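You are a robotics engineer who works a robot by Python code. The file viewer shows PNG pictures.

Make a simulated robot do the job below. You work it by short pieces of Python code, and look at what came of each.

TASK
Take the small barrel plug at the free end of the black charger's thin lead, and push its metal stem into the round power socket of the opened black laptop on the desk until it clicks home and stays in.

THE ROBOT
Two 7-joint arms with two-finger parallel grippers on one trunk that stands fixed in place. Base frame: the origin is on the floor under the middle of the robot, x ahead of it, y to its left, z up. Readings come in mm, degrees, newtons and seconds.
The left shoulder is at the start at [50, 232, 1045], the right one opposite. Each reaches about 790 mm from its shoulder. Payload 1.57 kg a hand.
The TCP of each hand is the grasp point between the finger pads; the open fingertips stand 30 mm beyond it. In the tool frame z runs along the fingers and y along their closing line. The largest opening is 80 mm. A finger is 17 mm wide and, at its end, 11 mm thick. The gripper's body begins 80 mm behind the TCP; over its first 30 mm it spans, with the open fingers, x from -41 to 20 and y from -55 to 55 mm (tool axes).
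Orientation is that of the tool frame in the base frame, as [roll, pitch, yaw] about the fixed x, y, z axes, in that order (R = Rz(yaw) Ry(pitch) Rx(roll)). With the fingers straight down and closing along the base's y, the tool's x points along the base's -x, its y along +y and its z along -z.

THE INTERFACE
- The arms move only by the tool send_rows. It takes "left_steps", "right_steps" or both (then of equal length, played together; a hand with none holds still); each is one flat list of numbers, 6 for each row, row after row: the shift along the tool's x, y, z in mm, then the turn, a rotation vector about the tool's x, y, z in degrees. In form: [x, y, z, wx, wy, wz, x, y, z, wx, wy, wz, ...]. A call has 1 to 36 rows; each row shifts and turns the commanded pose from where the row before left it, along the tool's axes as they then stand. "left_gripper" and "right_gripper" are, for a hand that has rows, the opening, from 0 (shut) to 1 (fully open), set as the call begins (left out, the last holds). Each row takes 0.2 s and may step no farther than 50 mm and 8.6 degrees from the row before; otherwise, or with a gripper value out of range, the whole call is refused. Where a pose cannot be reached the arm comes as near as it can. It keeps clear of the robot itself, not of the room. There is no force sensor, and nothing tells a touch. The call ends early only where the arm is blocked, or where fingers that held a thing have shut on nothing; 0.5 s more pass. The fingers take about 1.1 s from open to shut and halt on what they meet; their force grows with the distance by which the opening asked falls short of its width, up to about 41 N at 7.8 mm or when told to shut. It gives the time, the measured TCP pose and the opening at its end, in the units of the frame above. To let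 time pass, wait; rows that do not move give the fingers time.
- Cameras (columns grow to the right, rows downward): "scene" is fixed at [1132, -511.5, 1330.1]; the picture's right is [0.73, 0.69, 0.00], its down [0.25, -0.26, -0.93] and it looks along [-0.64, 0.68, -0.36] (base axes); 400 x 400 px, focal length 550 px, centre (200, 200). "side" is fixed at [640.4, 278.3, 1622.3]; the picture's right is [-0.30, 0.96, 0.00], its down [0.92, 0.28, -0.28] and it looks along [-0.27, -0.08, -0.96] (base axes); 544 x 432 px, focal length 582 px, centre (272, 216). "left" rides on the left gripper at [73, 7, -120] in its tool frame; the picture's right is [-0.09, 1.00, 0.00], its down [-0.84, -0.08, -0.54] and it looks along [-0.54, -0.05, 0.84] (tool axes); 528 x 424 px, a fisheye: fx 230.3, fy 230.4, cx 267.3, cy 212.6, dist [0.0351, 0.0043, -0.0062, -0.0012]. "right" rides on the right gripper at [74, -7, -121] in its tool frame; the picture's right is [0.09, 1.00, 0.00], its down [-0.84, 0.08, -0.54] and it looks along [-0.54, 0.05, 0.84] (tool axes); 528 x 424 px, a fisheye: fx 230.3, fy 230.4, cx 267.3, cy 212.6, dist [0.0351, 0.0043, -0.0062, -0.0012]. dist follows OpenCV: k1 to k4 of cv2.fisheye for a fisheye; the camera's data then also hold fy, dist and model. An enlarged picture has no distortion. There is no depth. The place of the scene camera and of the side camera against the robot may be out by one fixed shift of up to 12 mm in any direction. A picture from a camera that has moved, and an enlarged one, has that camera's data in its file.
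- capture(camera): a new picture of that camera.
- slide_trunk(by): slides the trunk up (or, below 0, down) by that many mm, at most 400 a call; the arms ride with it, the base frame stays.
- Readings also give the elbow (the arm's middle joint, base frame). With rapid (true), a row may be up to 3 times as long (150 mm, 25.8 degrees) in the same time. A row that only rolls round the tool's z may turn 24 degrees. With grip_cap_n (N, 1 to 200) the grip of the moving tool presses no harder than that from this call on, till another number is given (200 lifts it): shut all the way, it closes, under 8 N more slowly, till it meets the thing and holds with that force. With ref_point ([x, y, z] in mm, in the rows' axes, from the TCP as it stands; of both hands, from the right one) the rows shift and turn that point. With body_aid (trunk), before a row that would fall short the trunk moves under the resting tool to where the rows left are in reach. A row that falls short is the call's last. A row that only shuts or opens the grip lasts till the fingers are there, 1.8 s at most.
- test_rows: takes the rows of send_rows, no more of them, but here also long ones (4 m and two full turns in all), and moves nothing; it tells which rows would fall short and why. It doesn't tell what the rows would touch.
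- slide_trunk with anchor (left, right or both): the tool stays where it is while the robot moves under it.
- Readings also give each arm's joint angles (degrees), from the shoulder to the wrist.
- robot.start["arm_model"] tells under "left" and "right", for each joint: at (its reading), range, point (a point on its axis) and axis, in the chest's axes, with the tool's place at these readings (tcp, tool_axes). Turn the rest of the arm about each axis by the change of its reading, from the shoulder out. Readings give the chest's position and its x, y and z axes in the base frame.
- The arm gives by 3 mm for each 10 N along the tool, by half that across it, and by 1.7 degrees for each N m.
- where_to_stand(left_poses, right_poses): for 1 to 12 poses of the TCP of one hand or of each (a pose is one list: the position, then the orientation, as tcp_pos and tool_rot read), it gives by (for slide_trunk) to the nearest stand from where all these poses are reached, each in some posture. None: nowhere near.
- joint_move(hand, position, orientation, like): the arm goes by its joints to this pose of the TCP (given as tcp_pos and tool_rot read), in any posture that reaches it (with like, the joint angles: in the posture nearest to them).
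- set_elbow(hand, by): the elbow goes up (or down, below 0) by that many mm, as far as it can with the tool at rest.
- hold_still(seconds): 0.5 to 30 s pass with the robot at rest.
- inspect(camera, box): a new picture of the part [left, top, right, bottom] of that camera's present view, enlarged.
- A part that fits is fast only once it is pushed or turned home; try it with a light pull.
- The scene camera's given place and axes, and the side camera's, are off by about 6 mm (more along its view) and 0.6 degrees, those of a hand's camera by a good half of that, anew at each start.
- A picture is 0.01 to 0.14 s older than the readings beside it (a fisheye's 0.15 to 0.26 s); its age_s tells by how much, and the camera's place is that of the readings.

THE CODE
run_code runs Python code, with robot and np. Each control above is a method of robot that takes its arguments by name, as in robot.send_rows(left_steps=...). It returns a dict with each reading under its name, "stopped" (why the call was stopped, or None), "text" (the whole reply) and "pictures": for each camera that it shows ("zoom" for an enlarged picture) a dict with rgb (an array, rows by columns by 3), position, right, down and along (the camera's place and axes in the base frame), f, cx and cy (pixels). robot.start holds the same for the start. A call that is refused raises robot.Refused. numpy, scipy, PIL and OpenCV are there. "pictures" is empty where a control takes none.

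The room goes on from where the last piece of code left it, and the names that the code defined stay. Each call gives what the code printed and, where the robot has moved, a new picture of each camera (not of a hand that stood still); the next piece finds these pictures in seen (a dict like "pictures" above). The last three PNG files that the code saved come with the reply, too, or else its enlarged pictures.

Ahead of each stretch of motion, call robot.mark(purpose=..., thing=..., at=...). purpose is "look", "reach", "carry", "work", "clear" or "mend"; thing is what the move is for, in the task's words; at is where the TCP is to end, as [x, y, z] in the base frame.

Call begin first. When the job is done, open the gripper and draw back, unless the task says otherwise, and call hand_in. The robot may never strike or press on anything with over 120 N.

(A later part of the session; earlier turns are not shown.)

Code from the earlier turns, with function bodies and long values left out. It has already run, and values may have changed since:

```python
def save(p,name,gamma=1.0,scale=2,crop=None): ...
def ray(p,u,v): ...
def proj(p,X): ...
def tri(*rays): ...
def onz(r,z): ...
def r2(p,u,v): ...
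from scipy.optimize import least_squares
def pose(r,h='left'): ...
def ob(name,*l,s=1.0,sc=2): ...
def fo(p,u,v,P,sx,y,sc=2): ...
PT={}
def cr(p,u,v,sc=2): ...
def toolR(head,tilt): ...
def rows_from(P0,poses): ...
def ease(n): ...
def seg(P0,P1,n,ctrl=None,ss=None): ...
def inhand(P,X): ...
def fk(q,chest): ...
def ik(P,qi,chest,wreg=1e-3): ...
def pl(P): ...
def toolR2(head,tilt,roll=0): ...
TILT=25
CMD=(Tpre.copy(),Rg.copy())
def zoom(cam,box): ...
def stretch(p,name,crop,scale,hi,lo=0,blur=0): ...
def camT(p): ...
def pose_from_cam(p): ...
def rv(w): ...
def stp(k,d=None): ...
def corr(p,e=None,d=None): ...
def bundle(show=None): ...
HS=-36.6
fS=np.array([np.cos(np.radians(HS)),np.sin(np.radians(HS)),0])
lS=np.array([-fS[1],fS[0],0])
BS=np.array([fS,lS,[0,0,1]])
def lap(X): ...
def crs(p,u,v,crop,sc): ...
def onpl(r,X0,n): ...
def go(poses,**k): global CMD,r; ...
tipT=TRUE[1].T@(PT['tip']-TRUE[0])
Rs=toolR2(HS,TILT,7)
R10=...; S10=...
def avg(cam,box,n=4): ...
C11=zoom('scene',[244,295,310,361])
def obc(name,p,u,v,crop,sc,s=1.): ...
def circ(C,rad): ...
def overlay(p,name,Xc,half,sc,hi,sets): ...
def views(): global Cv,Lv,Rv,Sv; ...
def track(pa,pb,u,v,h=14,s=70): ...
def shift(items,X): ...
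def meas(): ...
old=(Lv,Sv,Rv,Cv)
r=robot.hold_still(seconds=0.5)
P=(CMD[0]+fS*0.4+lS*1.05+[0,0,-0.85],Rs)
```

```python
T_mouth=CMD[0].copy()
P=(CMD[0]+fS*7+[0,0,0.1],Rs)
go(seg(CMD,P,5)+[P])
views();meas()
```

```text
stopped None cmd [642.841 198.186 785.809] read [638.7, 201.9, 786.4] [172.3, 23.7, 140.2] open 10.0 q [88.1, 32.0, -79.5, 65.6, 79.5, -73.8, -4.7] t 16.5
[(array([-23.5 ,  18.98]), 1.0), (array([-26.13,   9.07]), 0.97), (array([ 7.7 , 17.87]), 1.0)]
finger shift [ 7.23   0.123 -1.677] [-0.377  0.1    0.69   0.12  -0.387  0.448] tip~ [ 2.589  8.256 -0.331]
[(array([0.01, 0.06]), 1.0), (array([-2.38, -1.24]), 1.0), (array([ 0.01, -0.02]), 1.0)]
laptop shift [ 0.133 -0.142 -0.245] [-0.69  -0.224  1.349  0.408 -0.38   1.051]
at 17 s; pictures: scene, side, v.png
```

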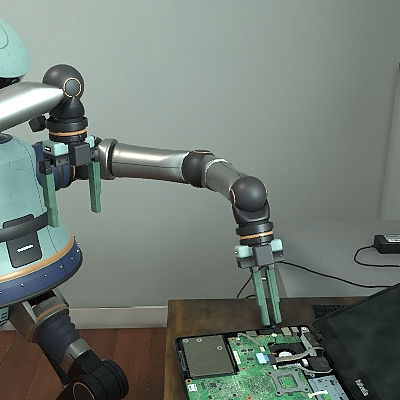

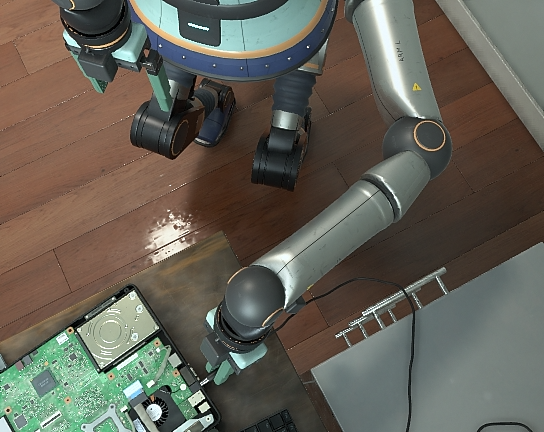

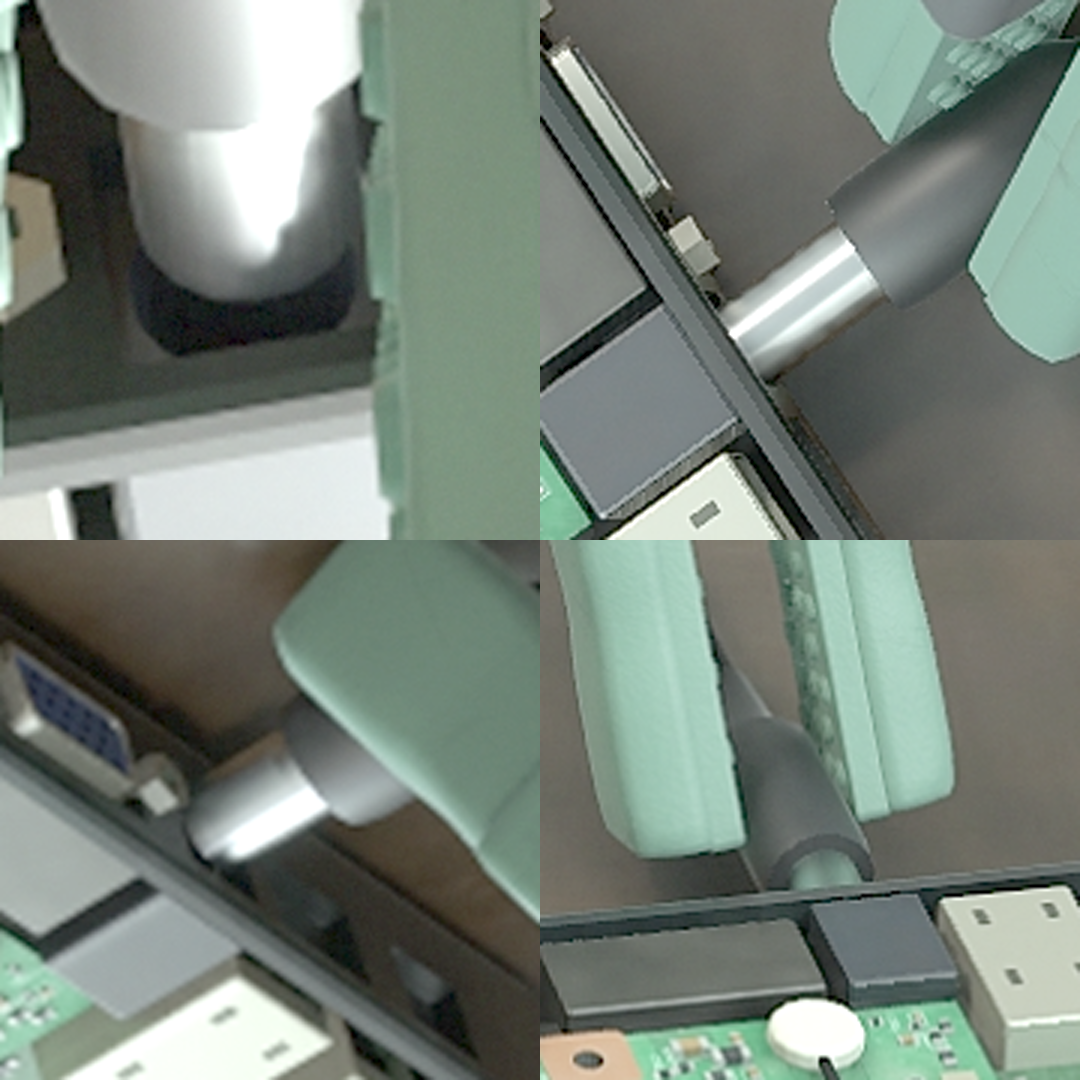

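```python
L13=avg('left',[247,185,291,229],10);stretch(L13,'a.png',[174,170,354,350],6,60)
L14=zoom('left',[180,160,350,290]);save(L14,'b.png',0.7)
S13=avg('side',[160,345,250,417],6);stretch(S13,'c.png',[190,160,330,280],8,120)
def meas():
    off=track(R10,Rv,250,285,25)[0]
    for nm,items,X in (('finger',[(S10,Sv,374,212,14),(R10,Rv,308,126,14),(C11,Cv,210,142,14)],PT['sh3']-fS*8),('shoulder',[(S10,Sv,318,182,14),(R10,Rv,316,180,12),(C11,Cv,174,158,12)],PT['sh3'])):
        ds=[(pa,)+track(pa,pb,u,v,h) for pa,pb,u,v,h in items]
        s=least_squares(lambda d:np.concatenate([proj(corr(p),X+BS.T@d)-proj(corr(p),X)-m+(off if p is R10 else 0) for p,m,c in ds]),np.zeros(3))
        print(nm,'tip~',lap(PT['tip3'])+[-.3,-.1,-.25]+s.x,'res',s.fun.round(1),[round(float(d[2]),2) for d in ds])
    print('laptop px',track(S10,Sv,225,315,30)[0],track(C11,Cv,255,220,18)[0])
meas()
```

```text
diff 1.2693327689776552
diff 0.7954934867465505
finger tip~ [ 2.461  8.407 -0.073] res [ 0.3  0.3 -0.6 -0.2  0.  -0.6] [1.0, 0.97, 1.0]
shoulder tip~ [ 2.458  8.342 -0.331] res [ 0.2 -0.  -0.2  0.1 -0.1  0. ] [0.99, 0.99, 0.95]
laptop px [0.009 0.056] [ 0.008 -0.024]
at 17 s; pictures: a.png, b.png, c.png
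```

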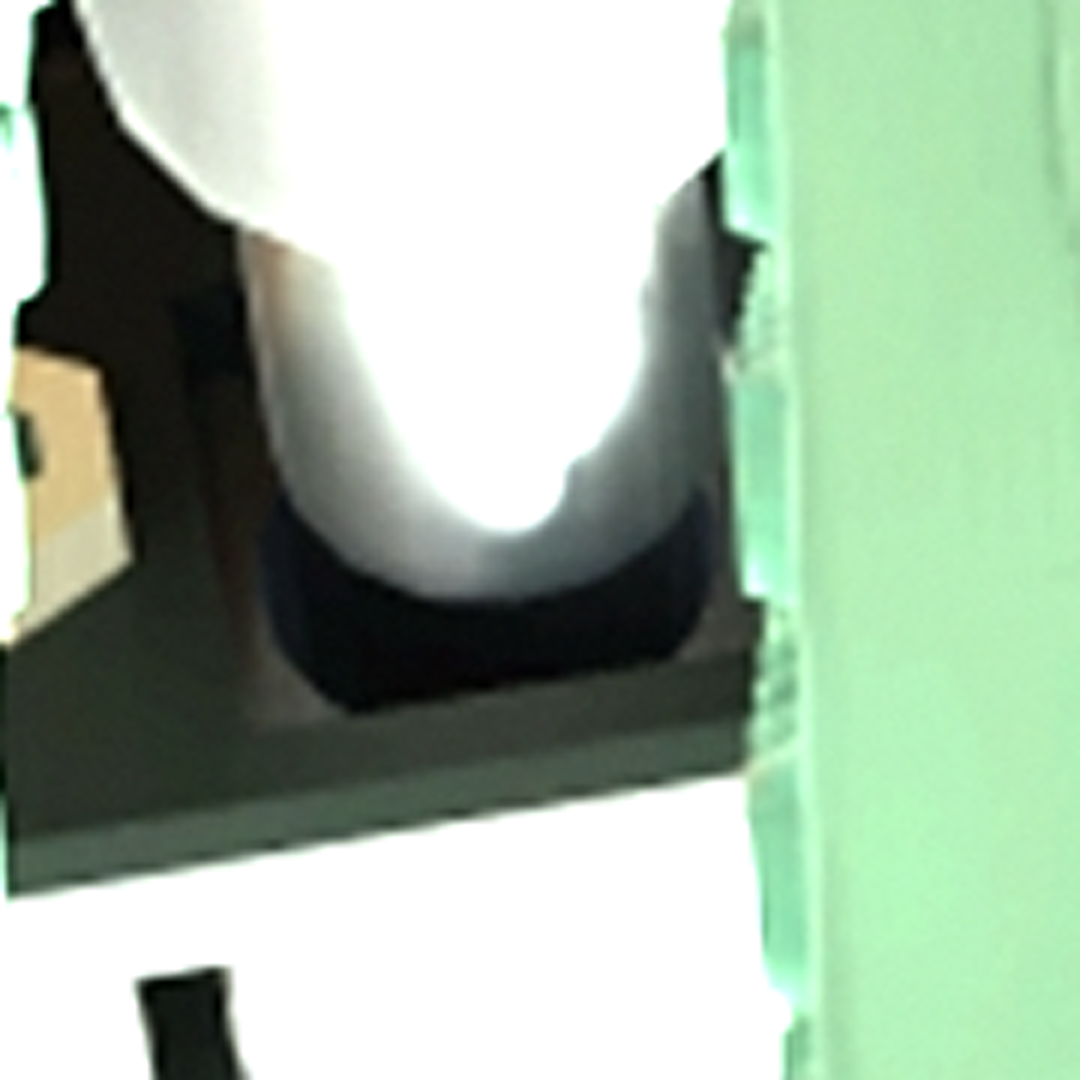

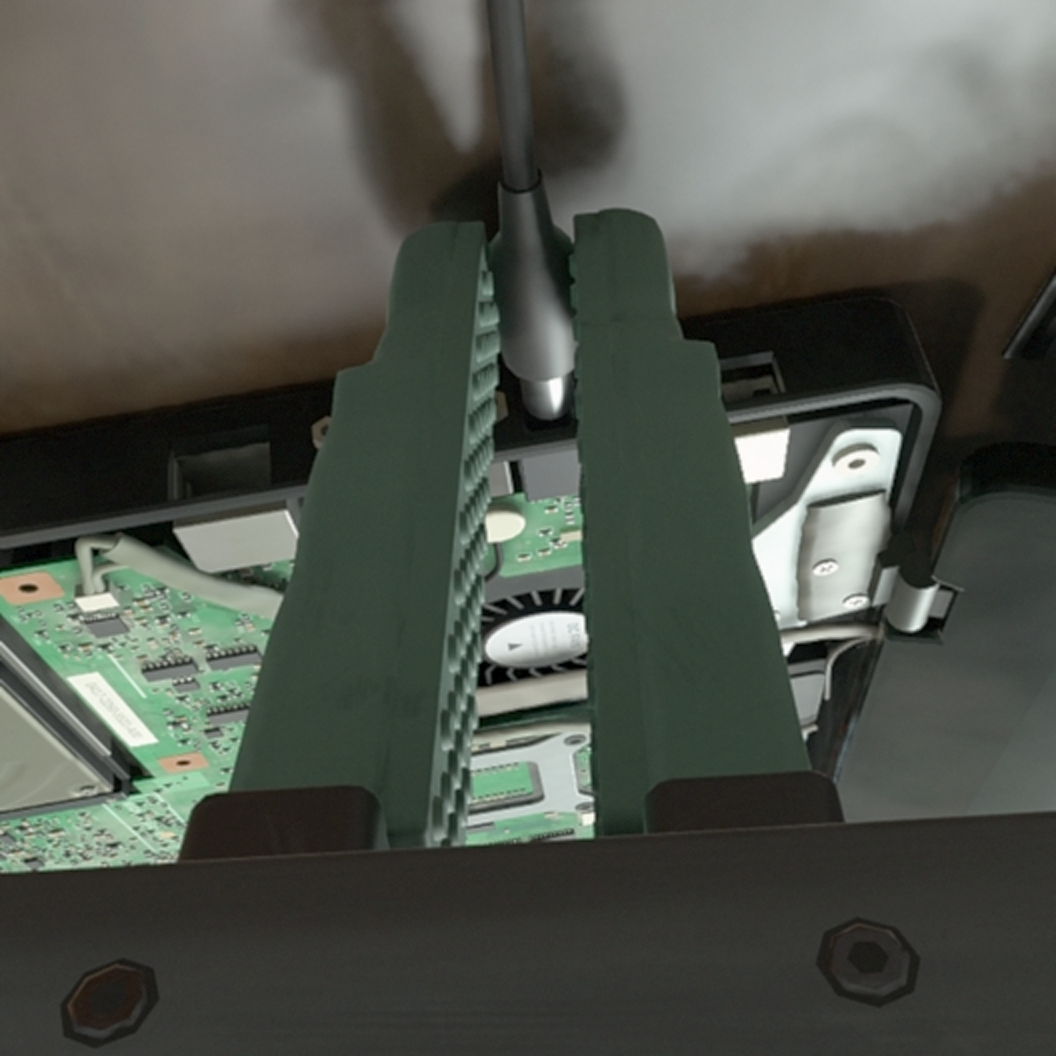

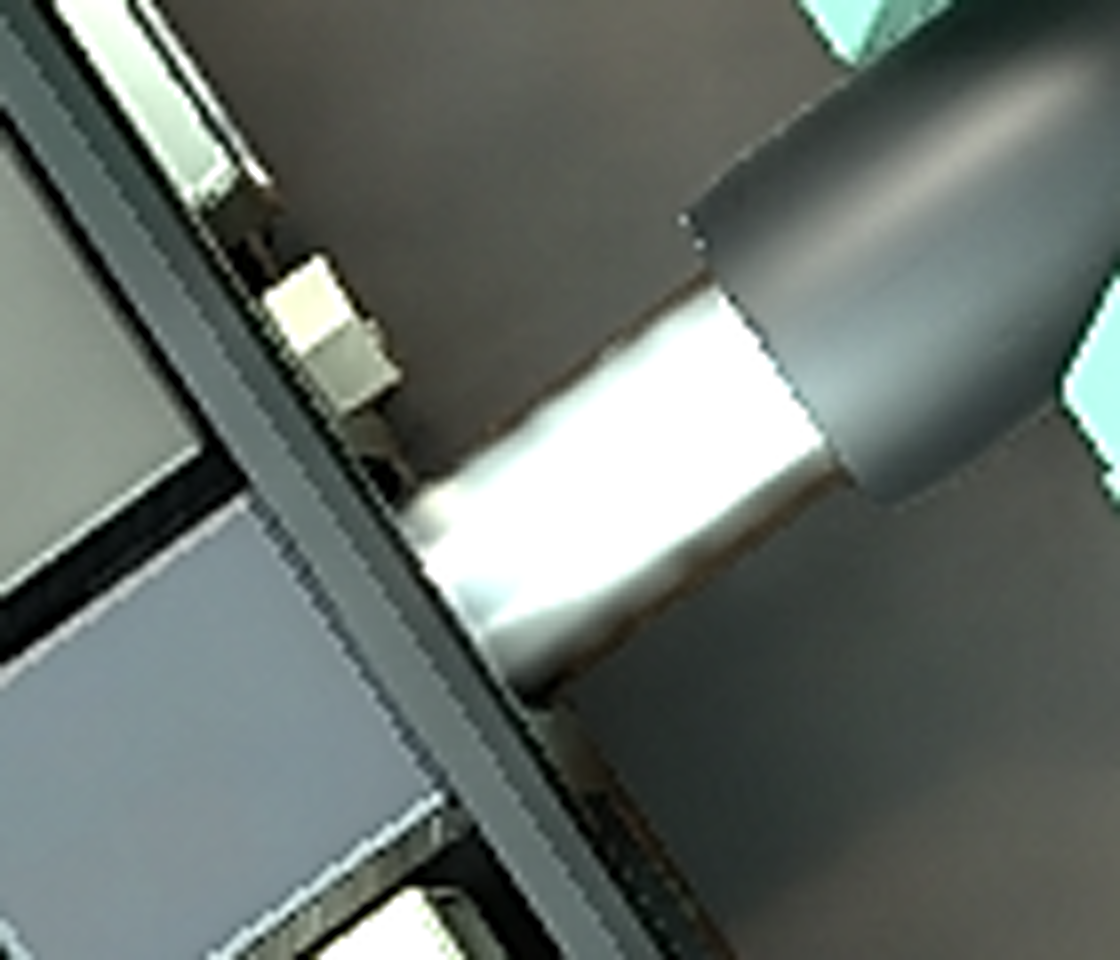

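```python
P=(T_mouth+fS*2.8-lS*0.25+[0,0,0.8],Rs)
go(seg(CMD,P,3)+[P,P])
views();meas();print(r['chest position'])
```

```text
stopped None cmd [639.32  200.489 786.509] read [638.5, 202.1, 786.1] [172.3, 23.9, 140.2] open 10.0 q [87.9, 32.5, -79.4, 66.5, 79.3, -73.4, -4.4] t 17.6
finger tip~ [ 2.293  8.475 -0.318] res [ 0.3  0.2 -0.4 -0.1 -0.1 -0.3] [1.0, 0.98, 1.0]
shoulder tip~ [ 2.3    8.479 -0.445] res [ 0.1 -0.  -0.1  0.   0.  -0. ] [0.99, 0.99, 0.96]
laptop px [0.025 0.115] [ 0.026 -0.011]
[0.1, 0.3, 942.9]
at 18 s; pictures: scene, side, v.png
```

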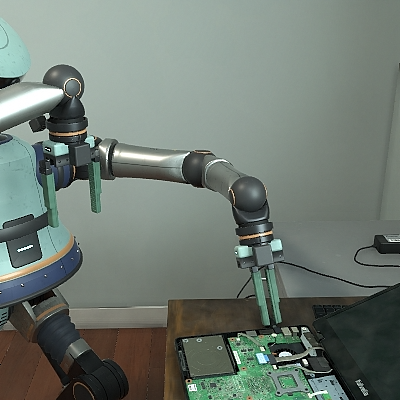

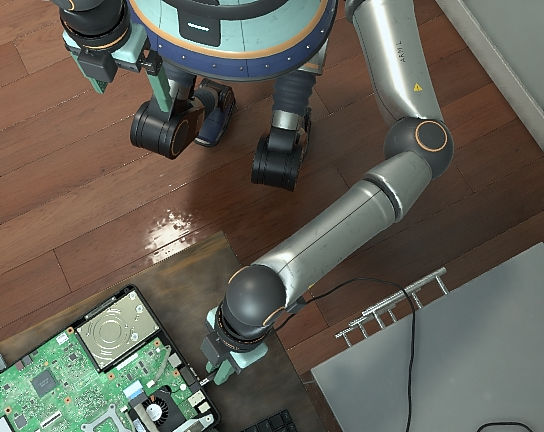

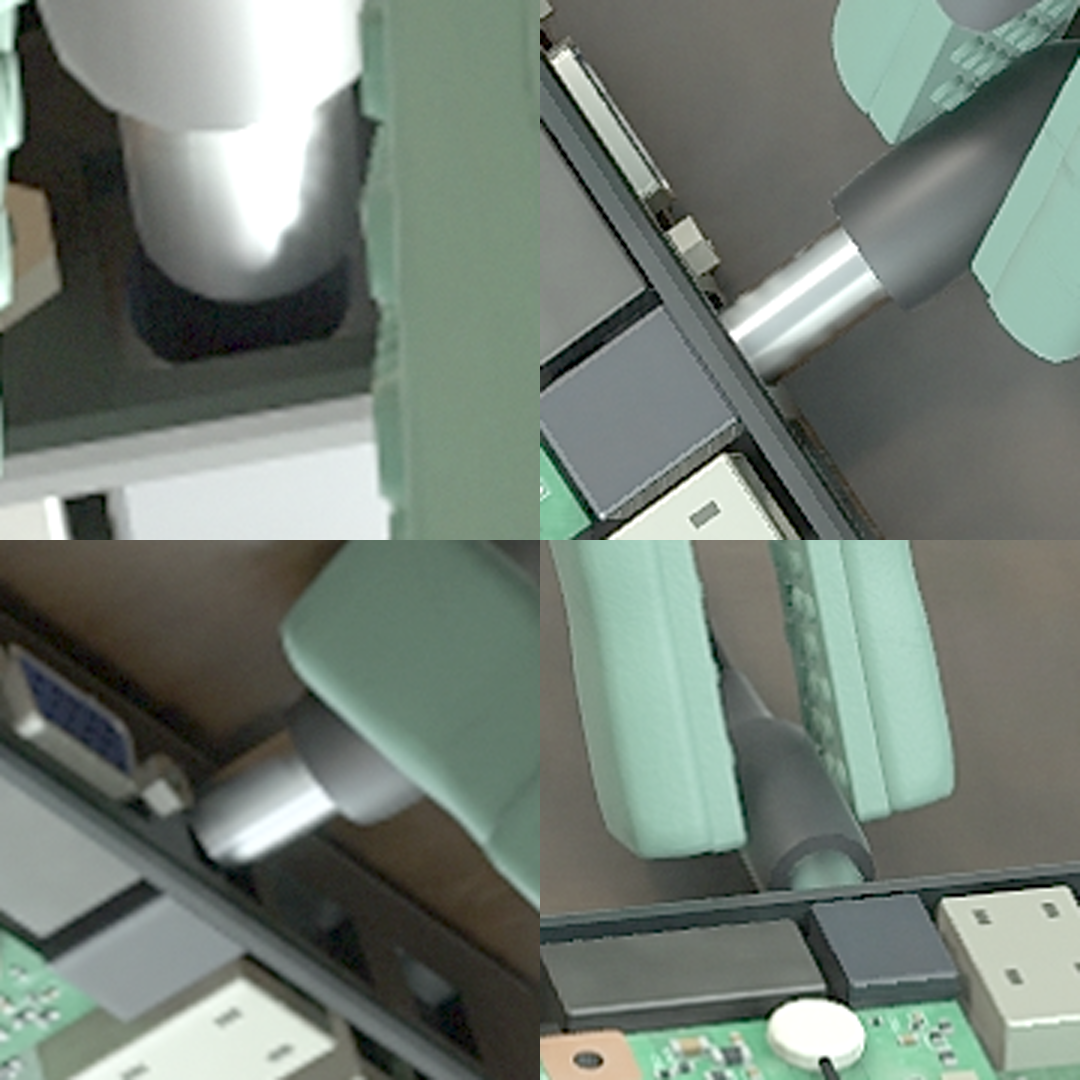

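```python
P=(CMD[0]-fS*0.2-lS*0.6+[0,0,0.9],Rs)
go(seg(CMD,P,2)+[P,P])
views();meas();print(r['chest position'])
```

```text
stopped None cmd [638.802 200.127 787.409] read [639.6, 200.5, 787.6] [172.3, 24.5, 140.0] open 10.0 q [87.9, 32.6, -79.3, 66.8, 79.2, -73.0, -4.2] t 18.6
finger tip~ [3.588 7.983 0.982] res [ 1.6 -0.1 -2.   0.2  0.4 -0.8] [1.0, 0.97, 1.0]
shoulder tip~ [3.595 7.878 0.892] res [ 1.4 -0.4 -1.6  0.4  0.5 -0.3] [0.99, 0.99, 0.94]
laptop px [0.034 0.129] [ 0.024 -0.003]
[-0.4, -0.7, 944.4]
at 19 s; pictures: scene, side, v.png
```

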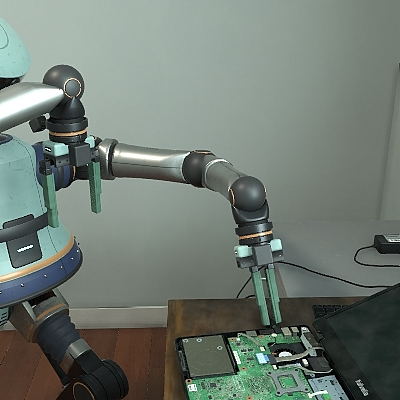

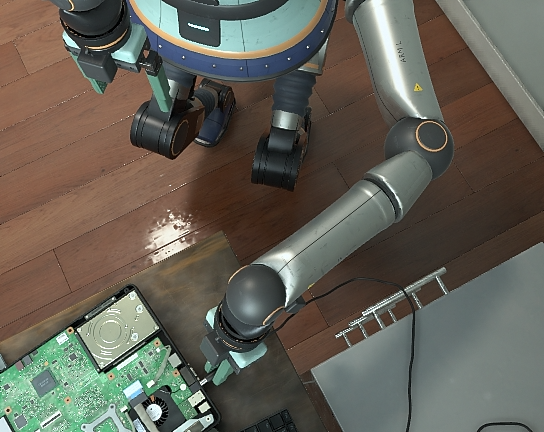

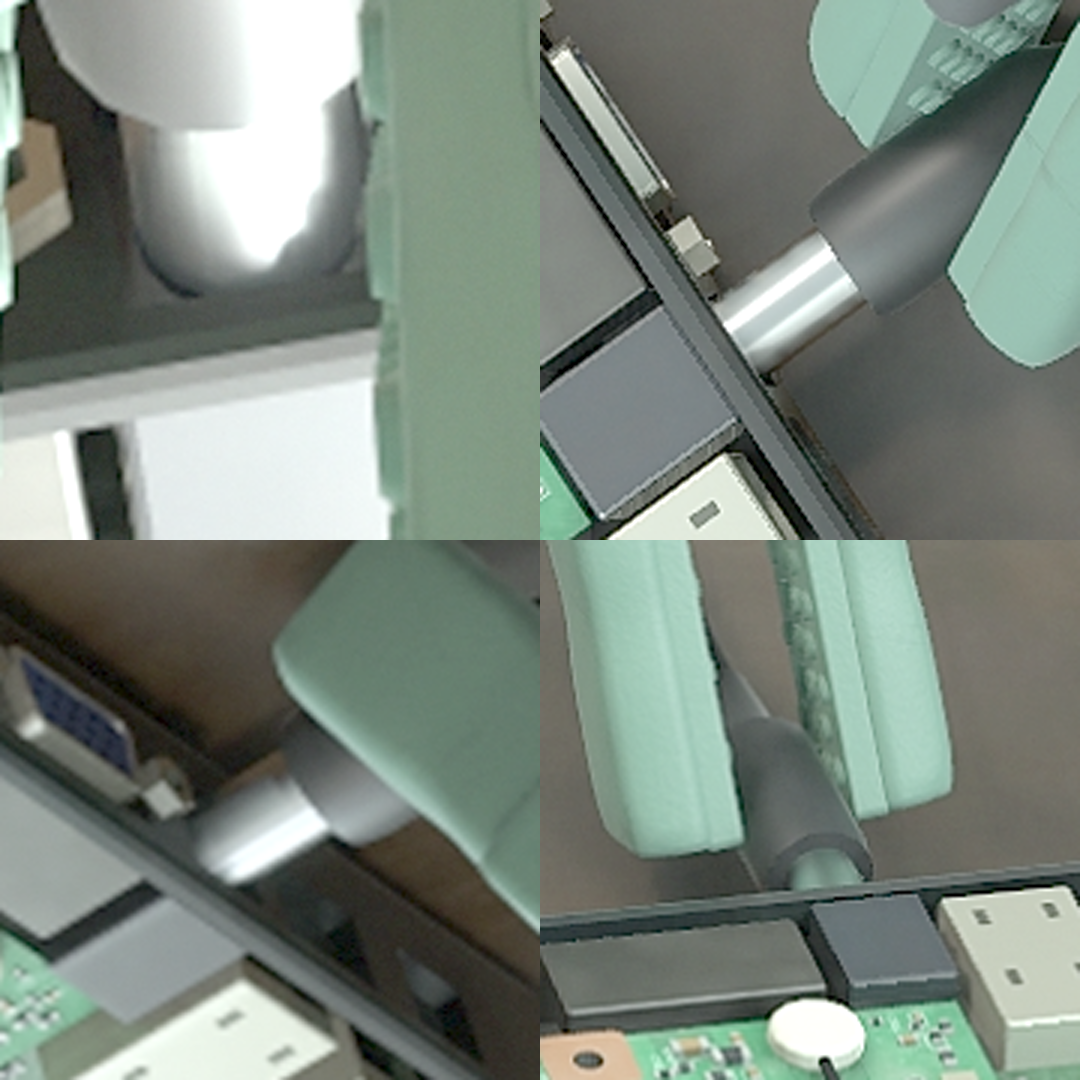

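```python
T_in=CMD[0].copy()
P=(T_in+fS*11,Rs)
go(seg(CMD,P,6)+[P])
views();meas();print(r['chest position'])
```

```text
stopped None cmd [647.633 193.569 787.409] read [646.3, 195.2, 787.3] [172.3, 24.1, 139.9] open 10.0 q [88.1, 30.2, -79.2, 63.2, 79.3, -73.3, -5.5] t 20.3
finger tip~ [11.917  8.126  0.738] res [ 3.1 -0.5 -3.2  1.2  0.1 -0.4] [1.0, 0.93, 0.99]
shoulder tip~ [ -2.859   4.601 -15.336] res [ 33.5  36.1 -28.3   3.6 -44.6 -15.4] [0.93, 0.96, 0.67]
laptop px [0.061 0.179] [0.038 0.005]
[-0.8, -0.6, 944.4]
at 20 s; pictures: scene, left, side, v.png
```

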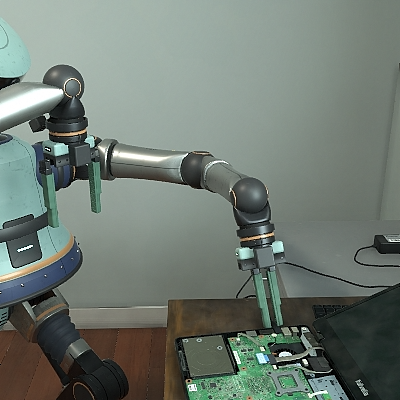

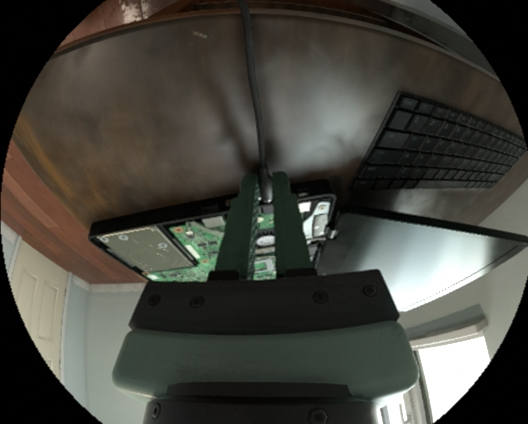

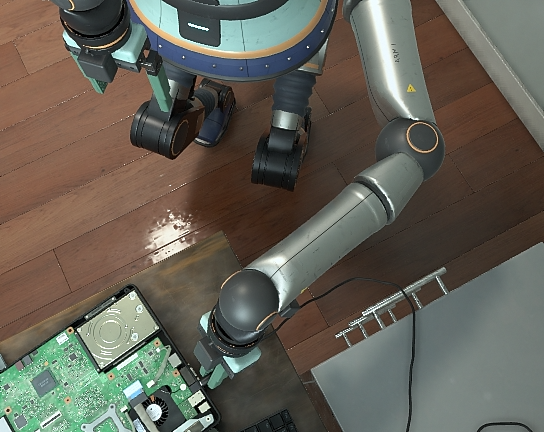

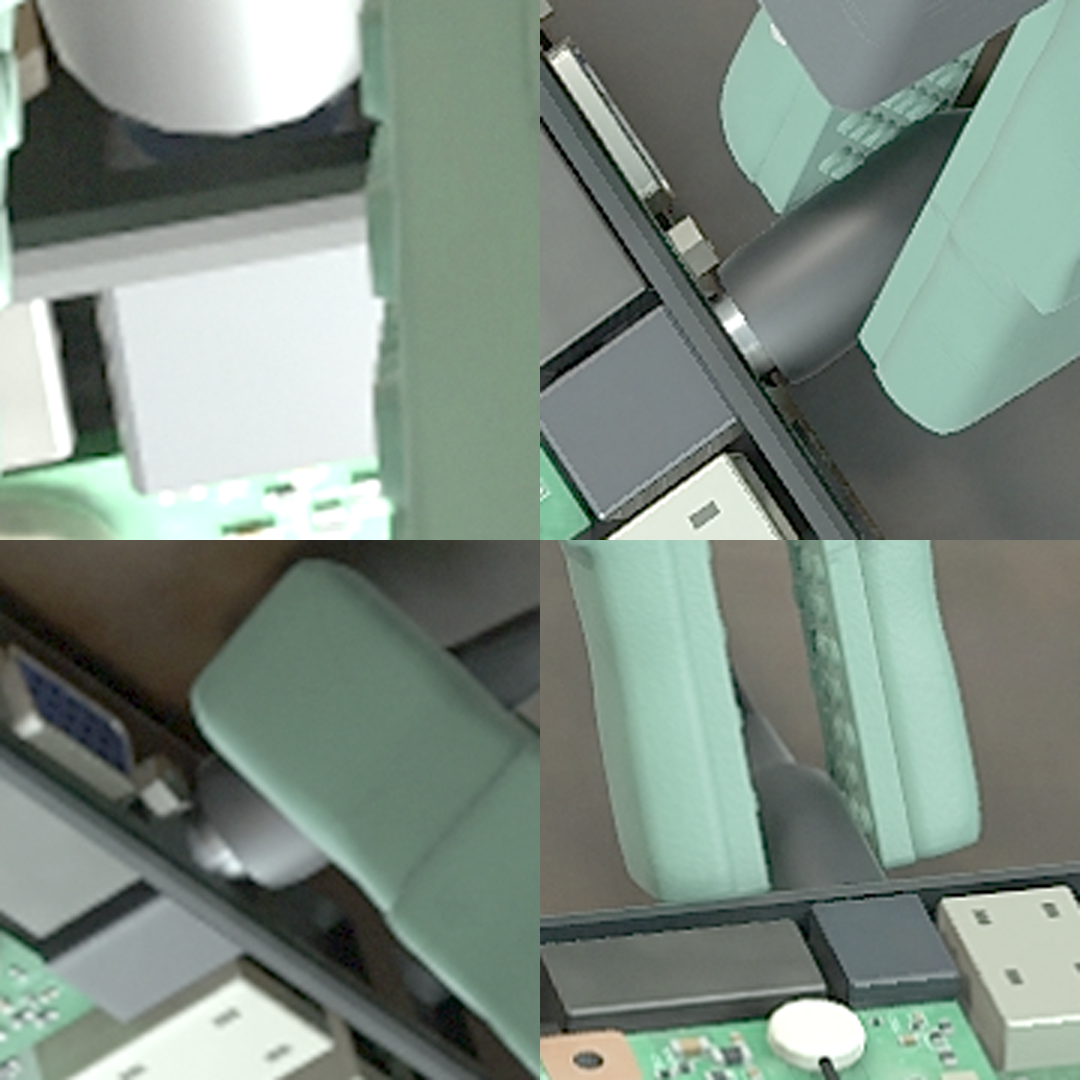

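```python
def press(adv,ex):
    R=toolR2(HS,TILT+0.18*ex,7);tip=T_in+Rs@tipT+fS*(adv+ex)+np.array([0,0,0.33*ex])
    return (tip-R@tipT,R)
P=press(11,9)
go(seg(CMD,P,5)+[P,P])
views();meas()
```

```text
stopped None cmd [654.371 188.727 789.317] read [649.1, 194.0, 786.8] [172.3, 25.0, 139.9] open 10.0 q [87.8, 29.8, -78.8, 62.5, 79.1, -72.6, -5.9] t 21.8
Traceback (most recent call last):
  File "code36", line 7, in <module>
    views();meas()
            ~~~~^^
  File "code32", line 8, in meas
    ds=[(pa,)+track(pa,pb,u,v,h) for pa,pb,u,v,h in items]
              ~~~~~^^^^^^^^^^^^^
  File "code27", line 8, in track
    return np.array([x0+x+h+f(*M[y,x-1:x+2])-u,y0+y+h+f(*M[y-1:y+2,x])-v]),M.max()
                            ~^^^^^^^^^^^^^^^
TypeError: track.<locals>.<lambda>() missing 1 required positional argument: 'c'
at 22 s; pictures: scene, left, side, v.png
```

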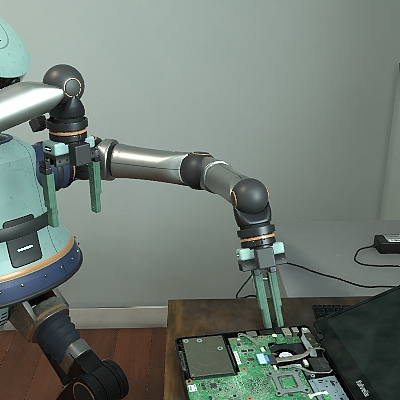

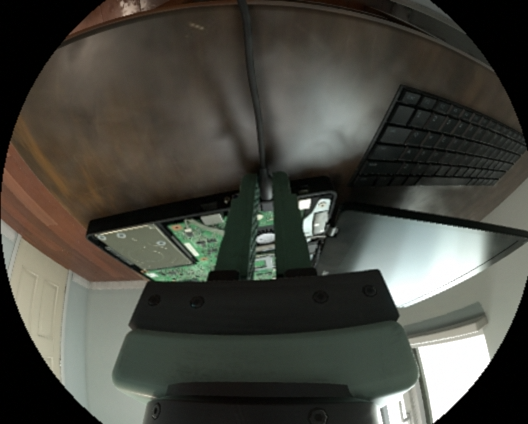

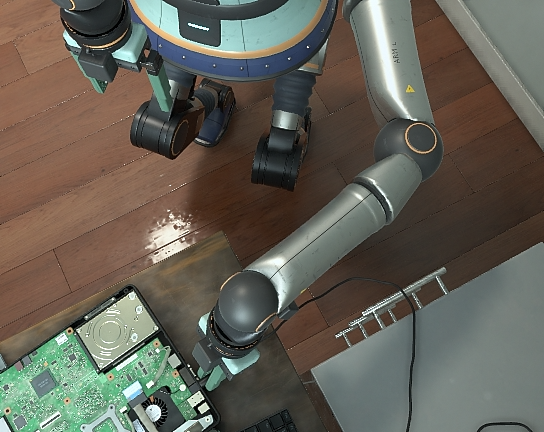

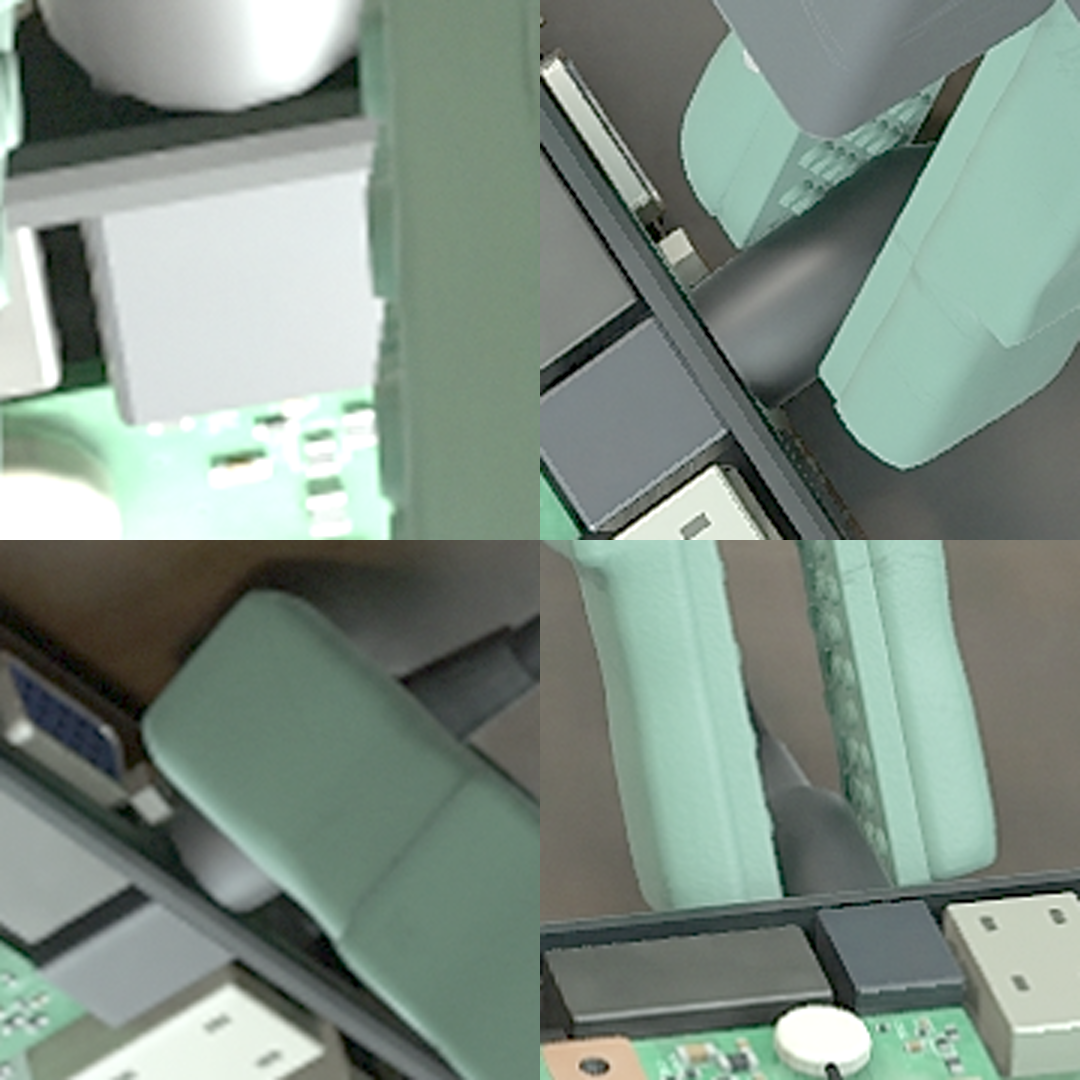

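```python
Sh,Ch,Rh,Lh=Sv,Cv,Rv,Lv
print('laptop px',track(S10,Sv,225,315,30)[0])
P=(T_in+fS*8.2+lS*0.3+[0,0,-0.9],Rs)
robot.mark(purpose='work',thing='light pull to check that the barrel plug stays in the socket',at=[float(x) for x in P[0]])
go(seg(CMD,P,5)+[P,P])
views()
print('laptop',track(Sh,Sv,222,318,30,20),'finger',track(Sh,Sv,300,268,12,20))
```

```text
laptop px [-3.192  4.026]
stopped None cmd [645.564 195.479 786.509] read [648.6, 194.1, 786.5] [172.1, 25.2, 140.0] open 10.0 q [87.7, 30.5, -78.7, 63.8, 78.7, -72.2, -5.1] t 23.3
laptop (array([-0.02 , -0.006]), np.float32(0.99983513)) finger (array([ 1.095, -1.105]), np.float32(0.99908304))
at 23 s; pictures: scene, side, v.png
```

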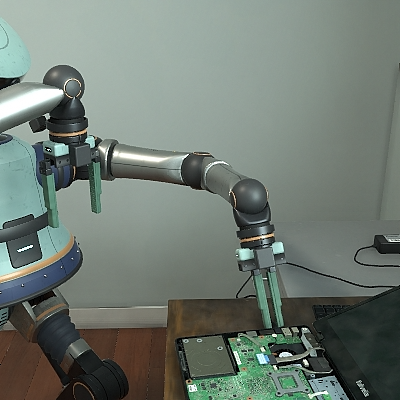

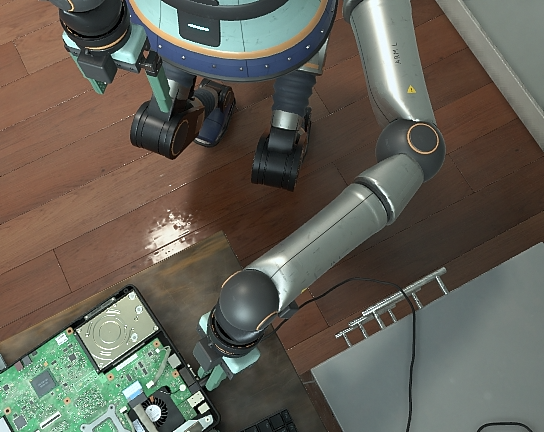

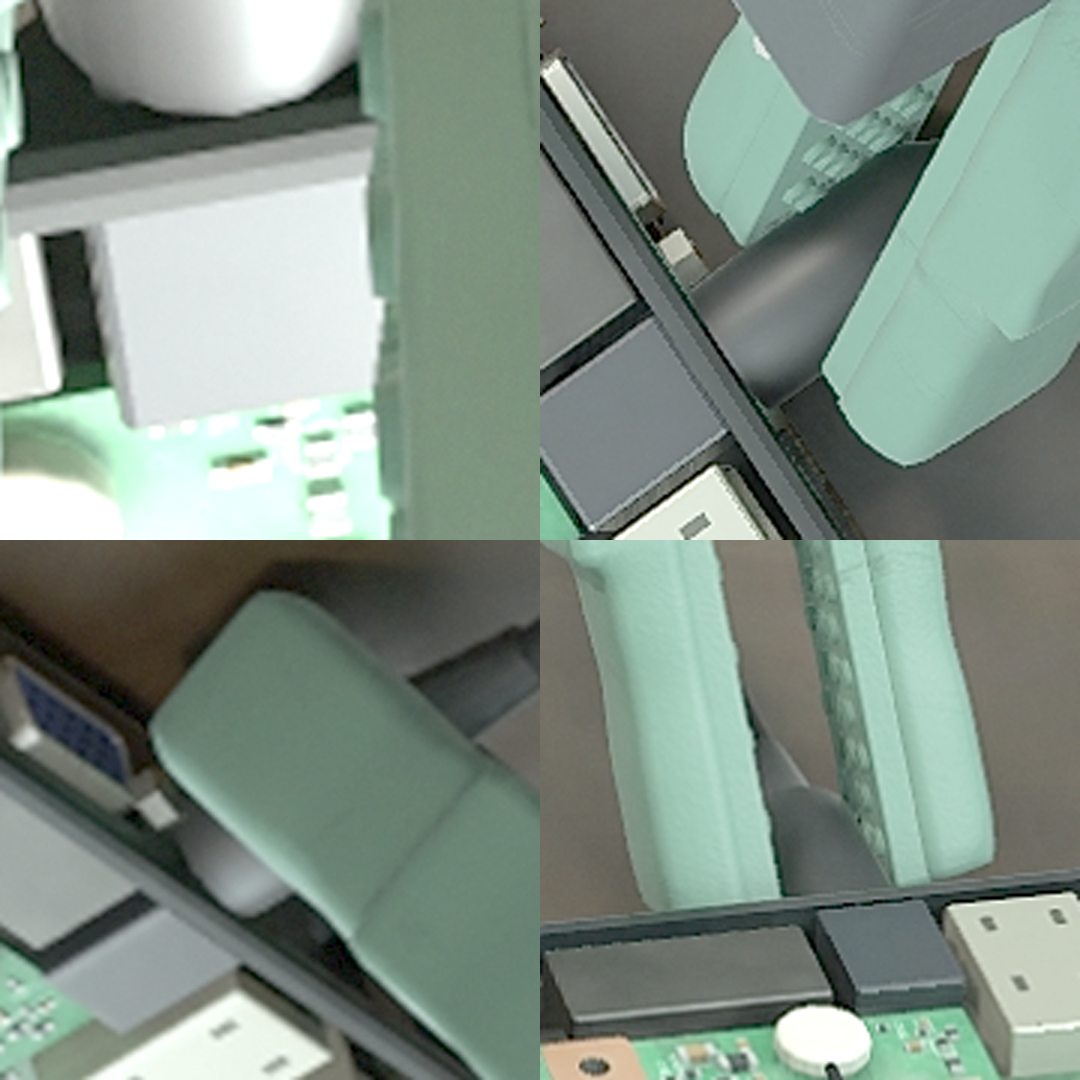

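```python
Tend=CMD[0]-fS*55+[0,0,110]
robot.mark(purpose='clear',thing='barrel plug seated in the power socket',at=[float(x) for x in Tend])
go([CMD],left_gripper=0.4)
go(seg(CMD,(Tend,Rs),8,ctrl=[CMD[0]-fS*15+[0,0,55]]))
Se=zoom('side',[160,345,250,417]);save(Se,'a.png',0.6)
Re=zoom('right',[312,270,356,314]);save(Re,'b.png',0.6)
Ce=zoom('scene',[250,210,400,360]);save(Ce,'c.png',0.7)
print('laptop',track(Sh,Se,222,318,30,20))
```

```text
stopped None cmd [645.564 195.479 786.509] read [646.5, 195.3, 786.1] [172.1, 24.9, 140.1] open 32.1 q [88.9, 31.0, -81.0, 64.4, 80.3, -71.7, -4.7] t 24.1
stopped None cmd [601.409 228.271 896.509] read [602.4, 228.6, 896.7] [172.1, 24.8, 139.8] open 32.1 q [98.3, 38.7, -75.2, 73.4, 84.5, -85.7, -3.5] t 26.1
laptop (array([-0.03 , -0.028]), np.float32(0.99968886))
at 26 s; pictures: scene, left, side, a.png, b.png, c.png
```

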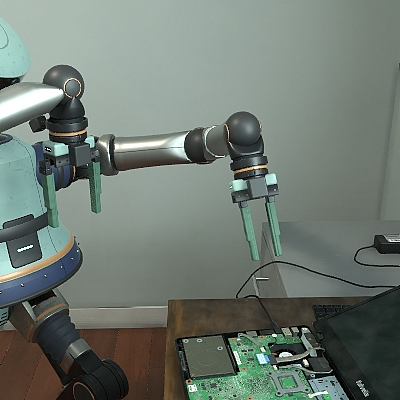

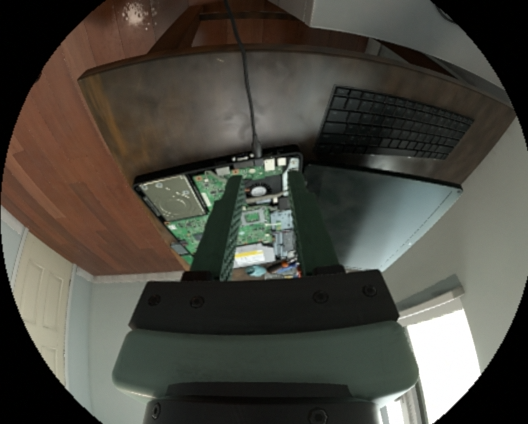

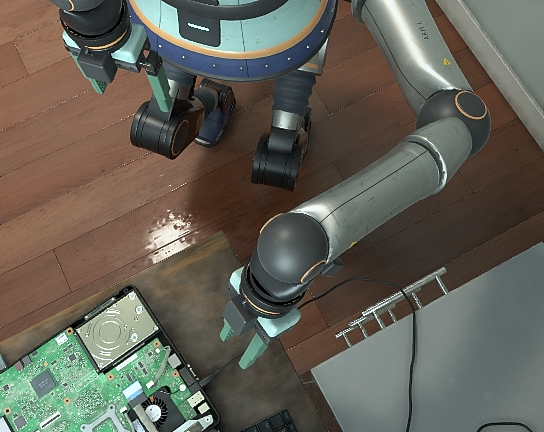

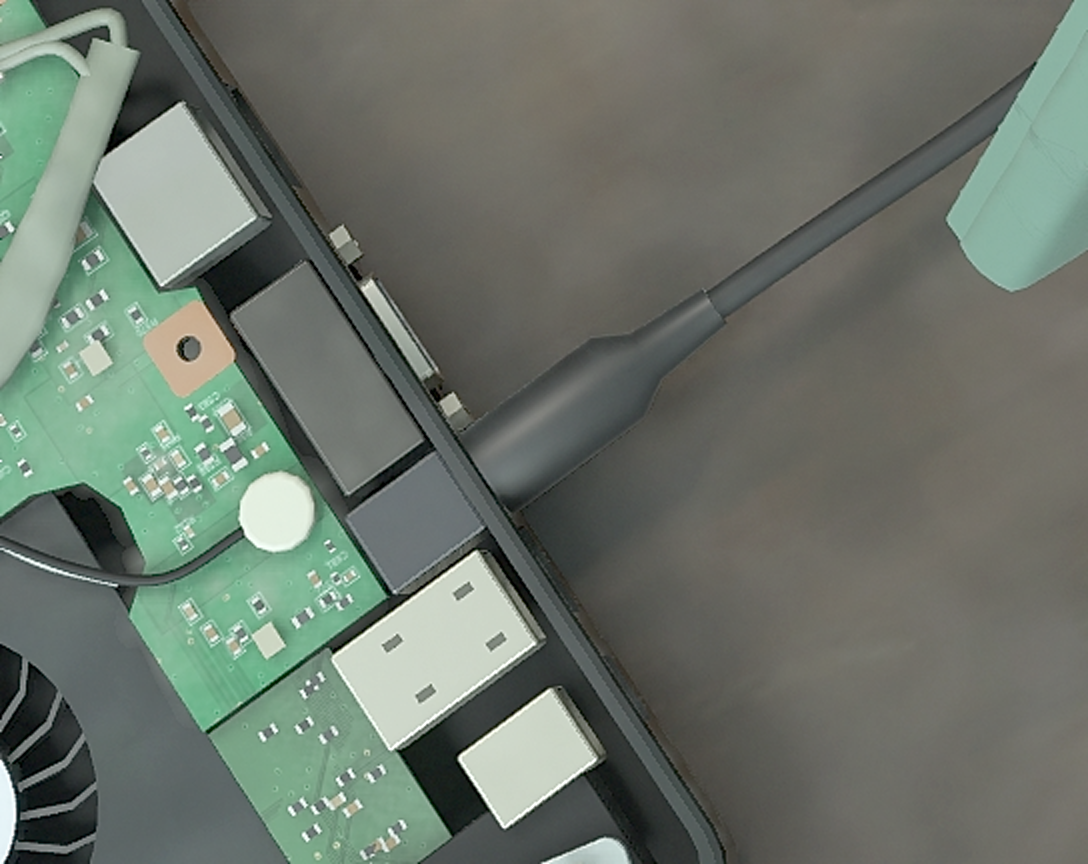

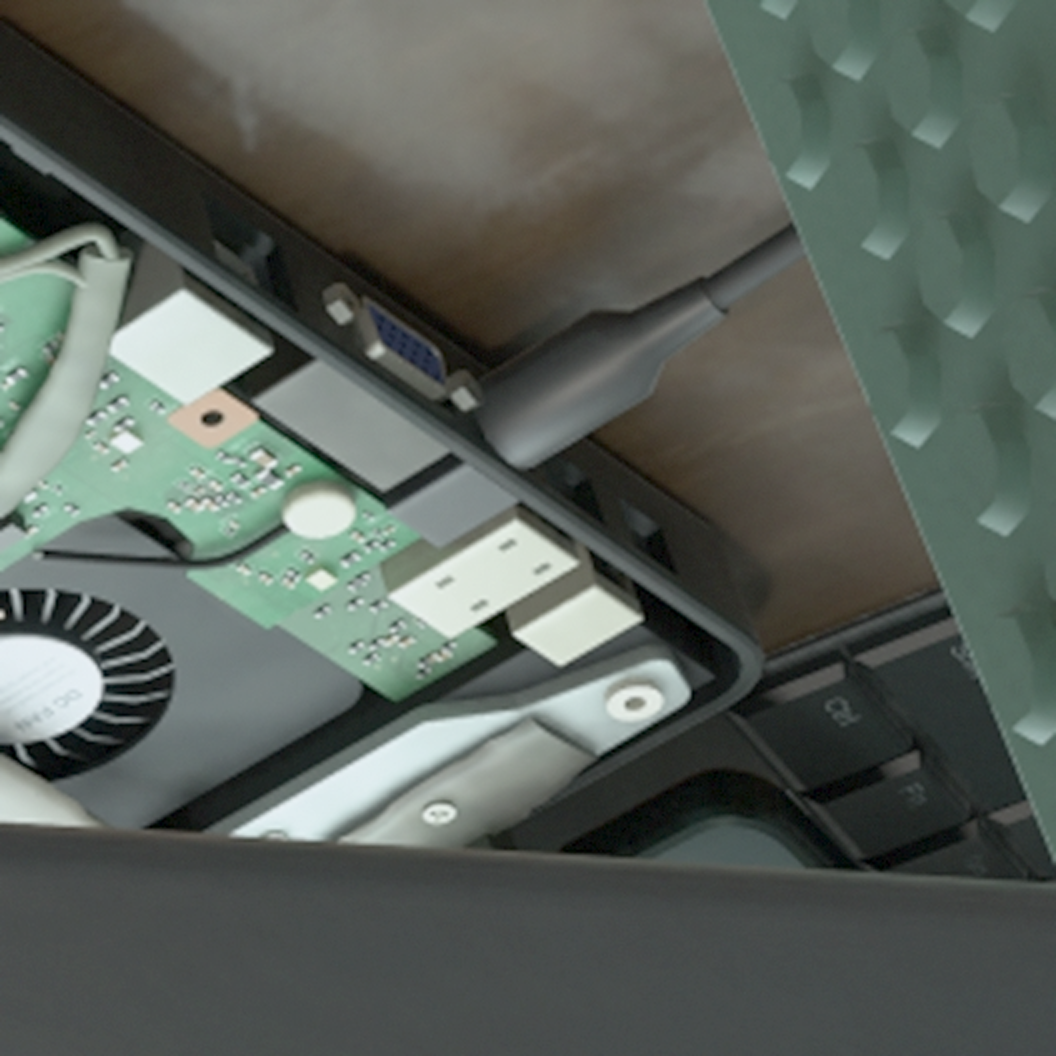

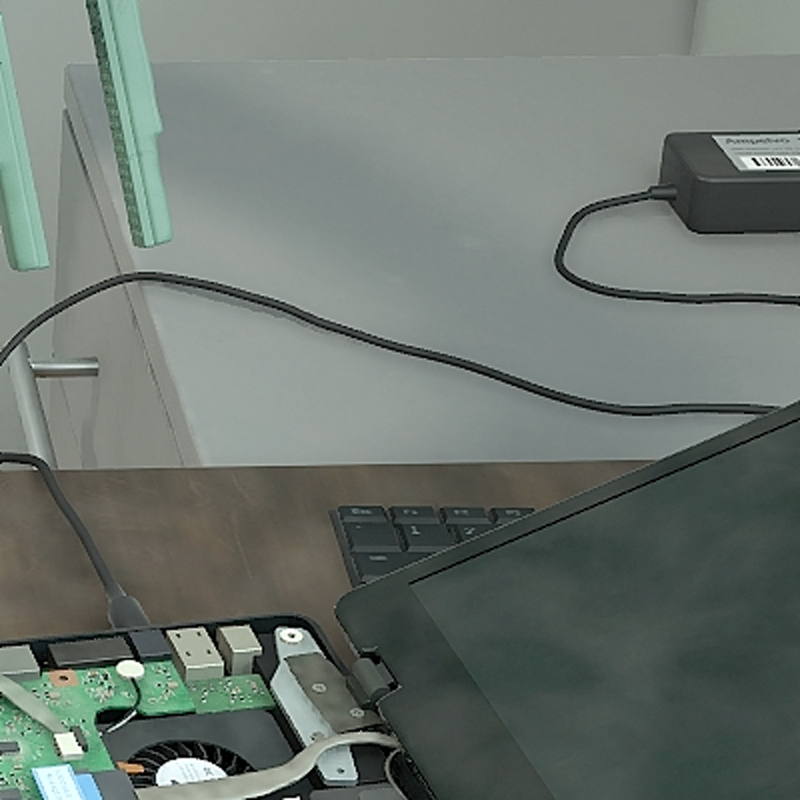

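```python
Re['st']='R3'
rel=tri(cr(Se,715,306),cr(Re,715,296));tap=tri(cr(Se,616,377),cr(Re,623,352));cop=tri(cr(Se,189,348),cr(Re,212,418))
sh=cop[0]-PT['copper'];print('laptop shift',sh)
print('relief',lap(rel[0]-sh),'taper',lap(tap[0]-sh),'=> tip depth past wall',lap(rel[0]-sh)[0]+46-2.1)
```

```text
laptop shift [ 1.119 -0.452  0.013]
relief [-31.073   8.188   0.415] taper [-17.015   8.016   0.505] => tip depth past wall 12.826984705466282
at 26 s; pictures: none, as the robot has not moved
```

Request:
hand_in()

```text
Handed in.
```

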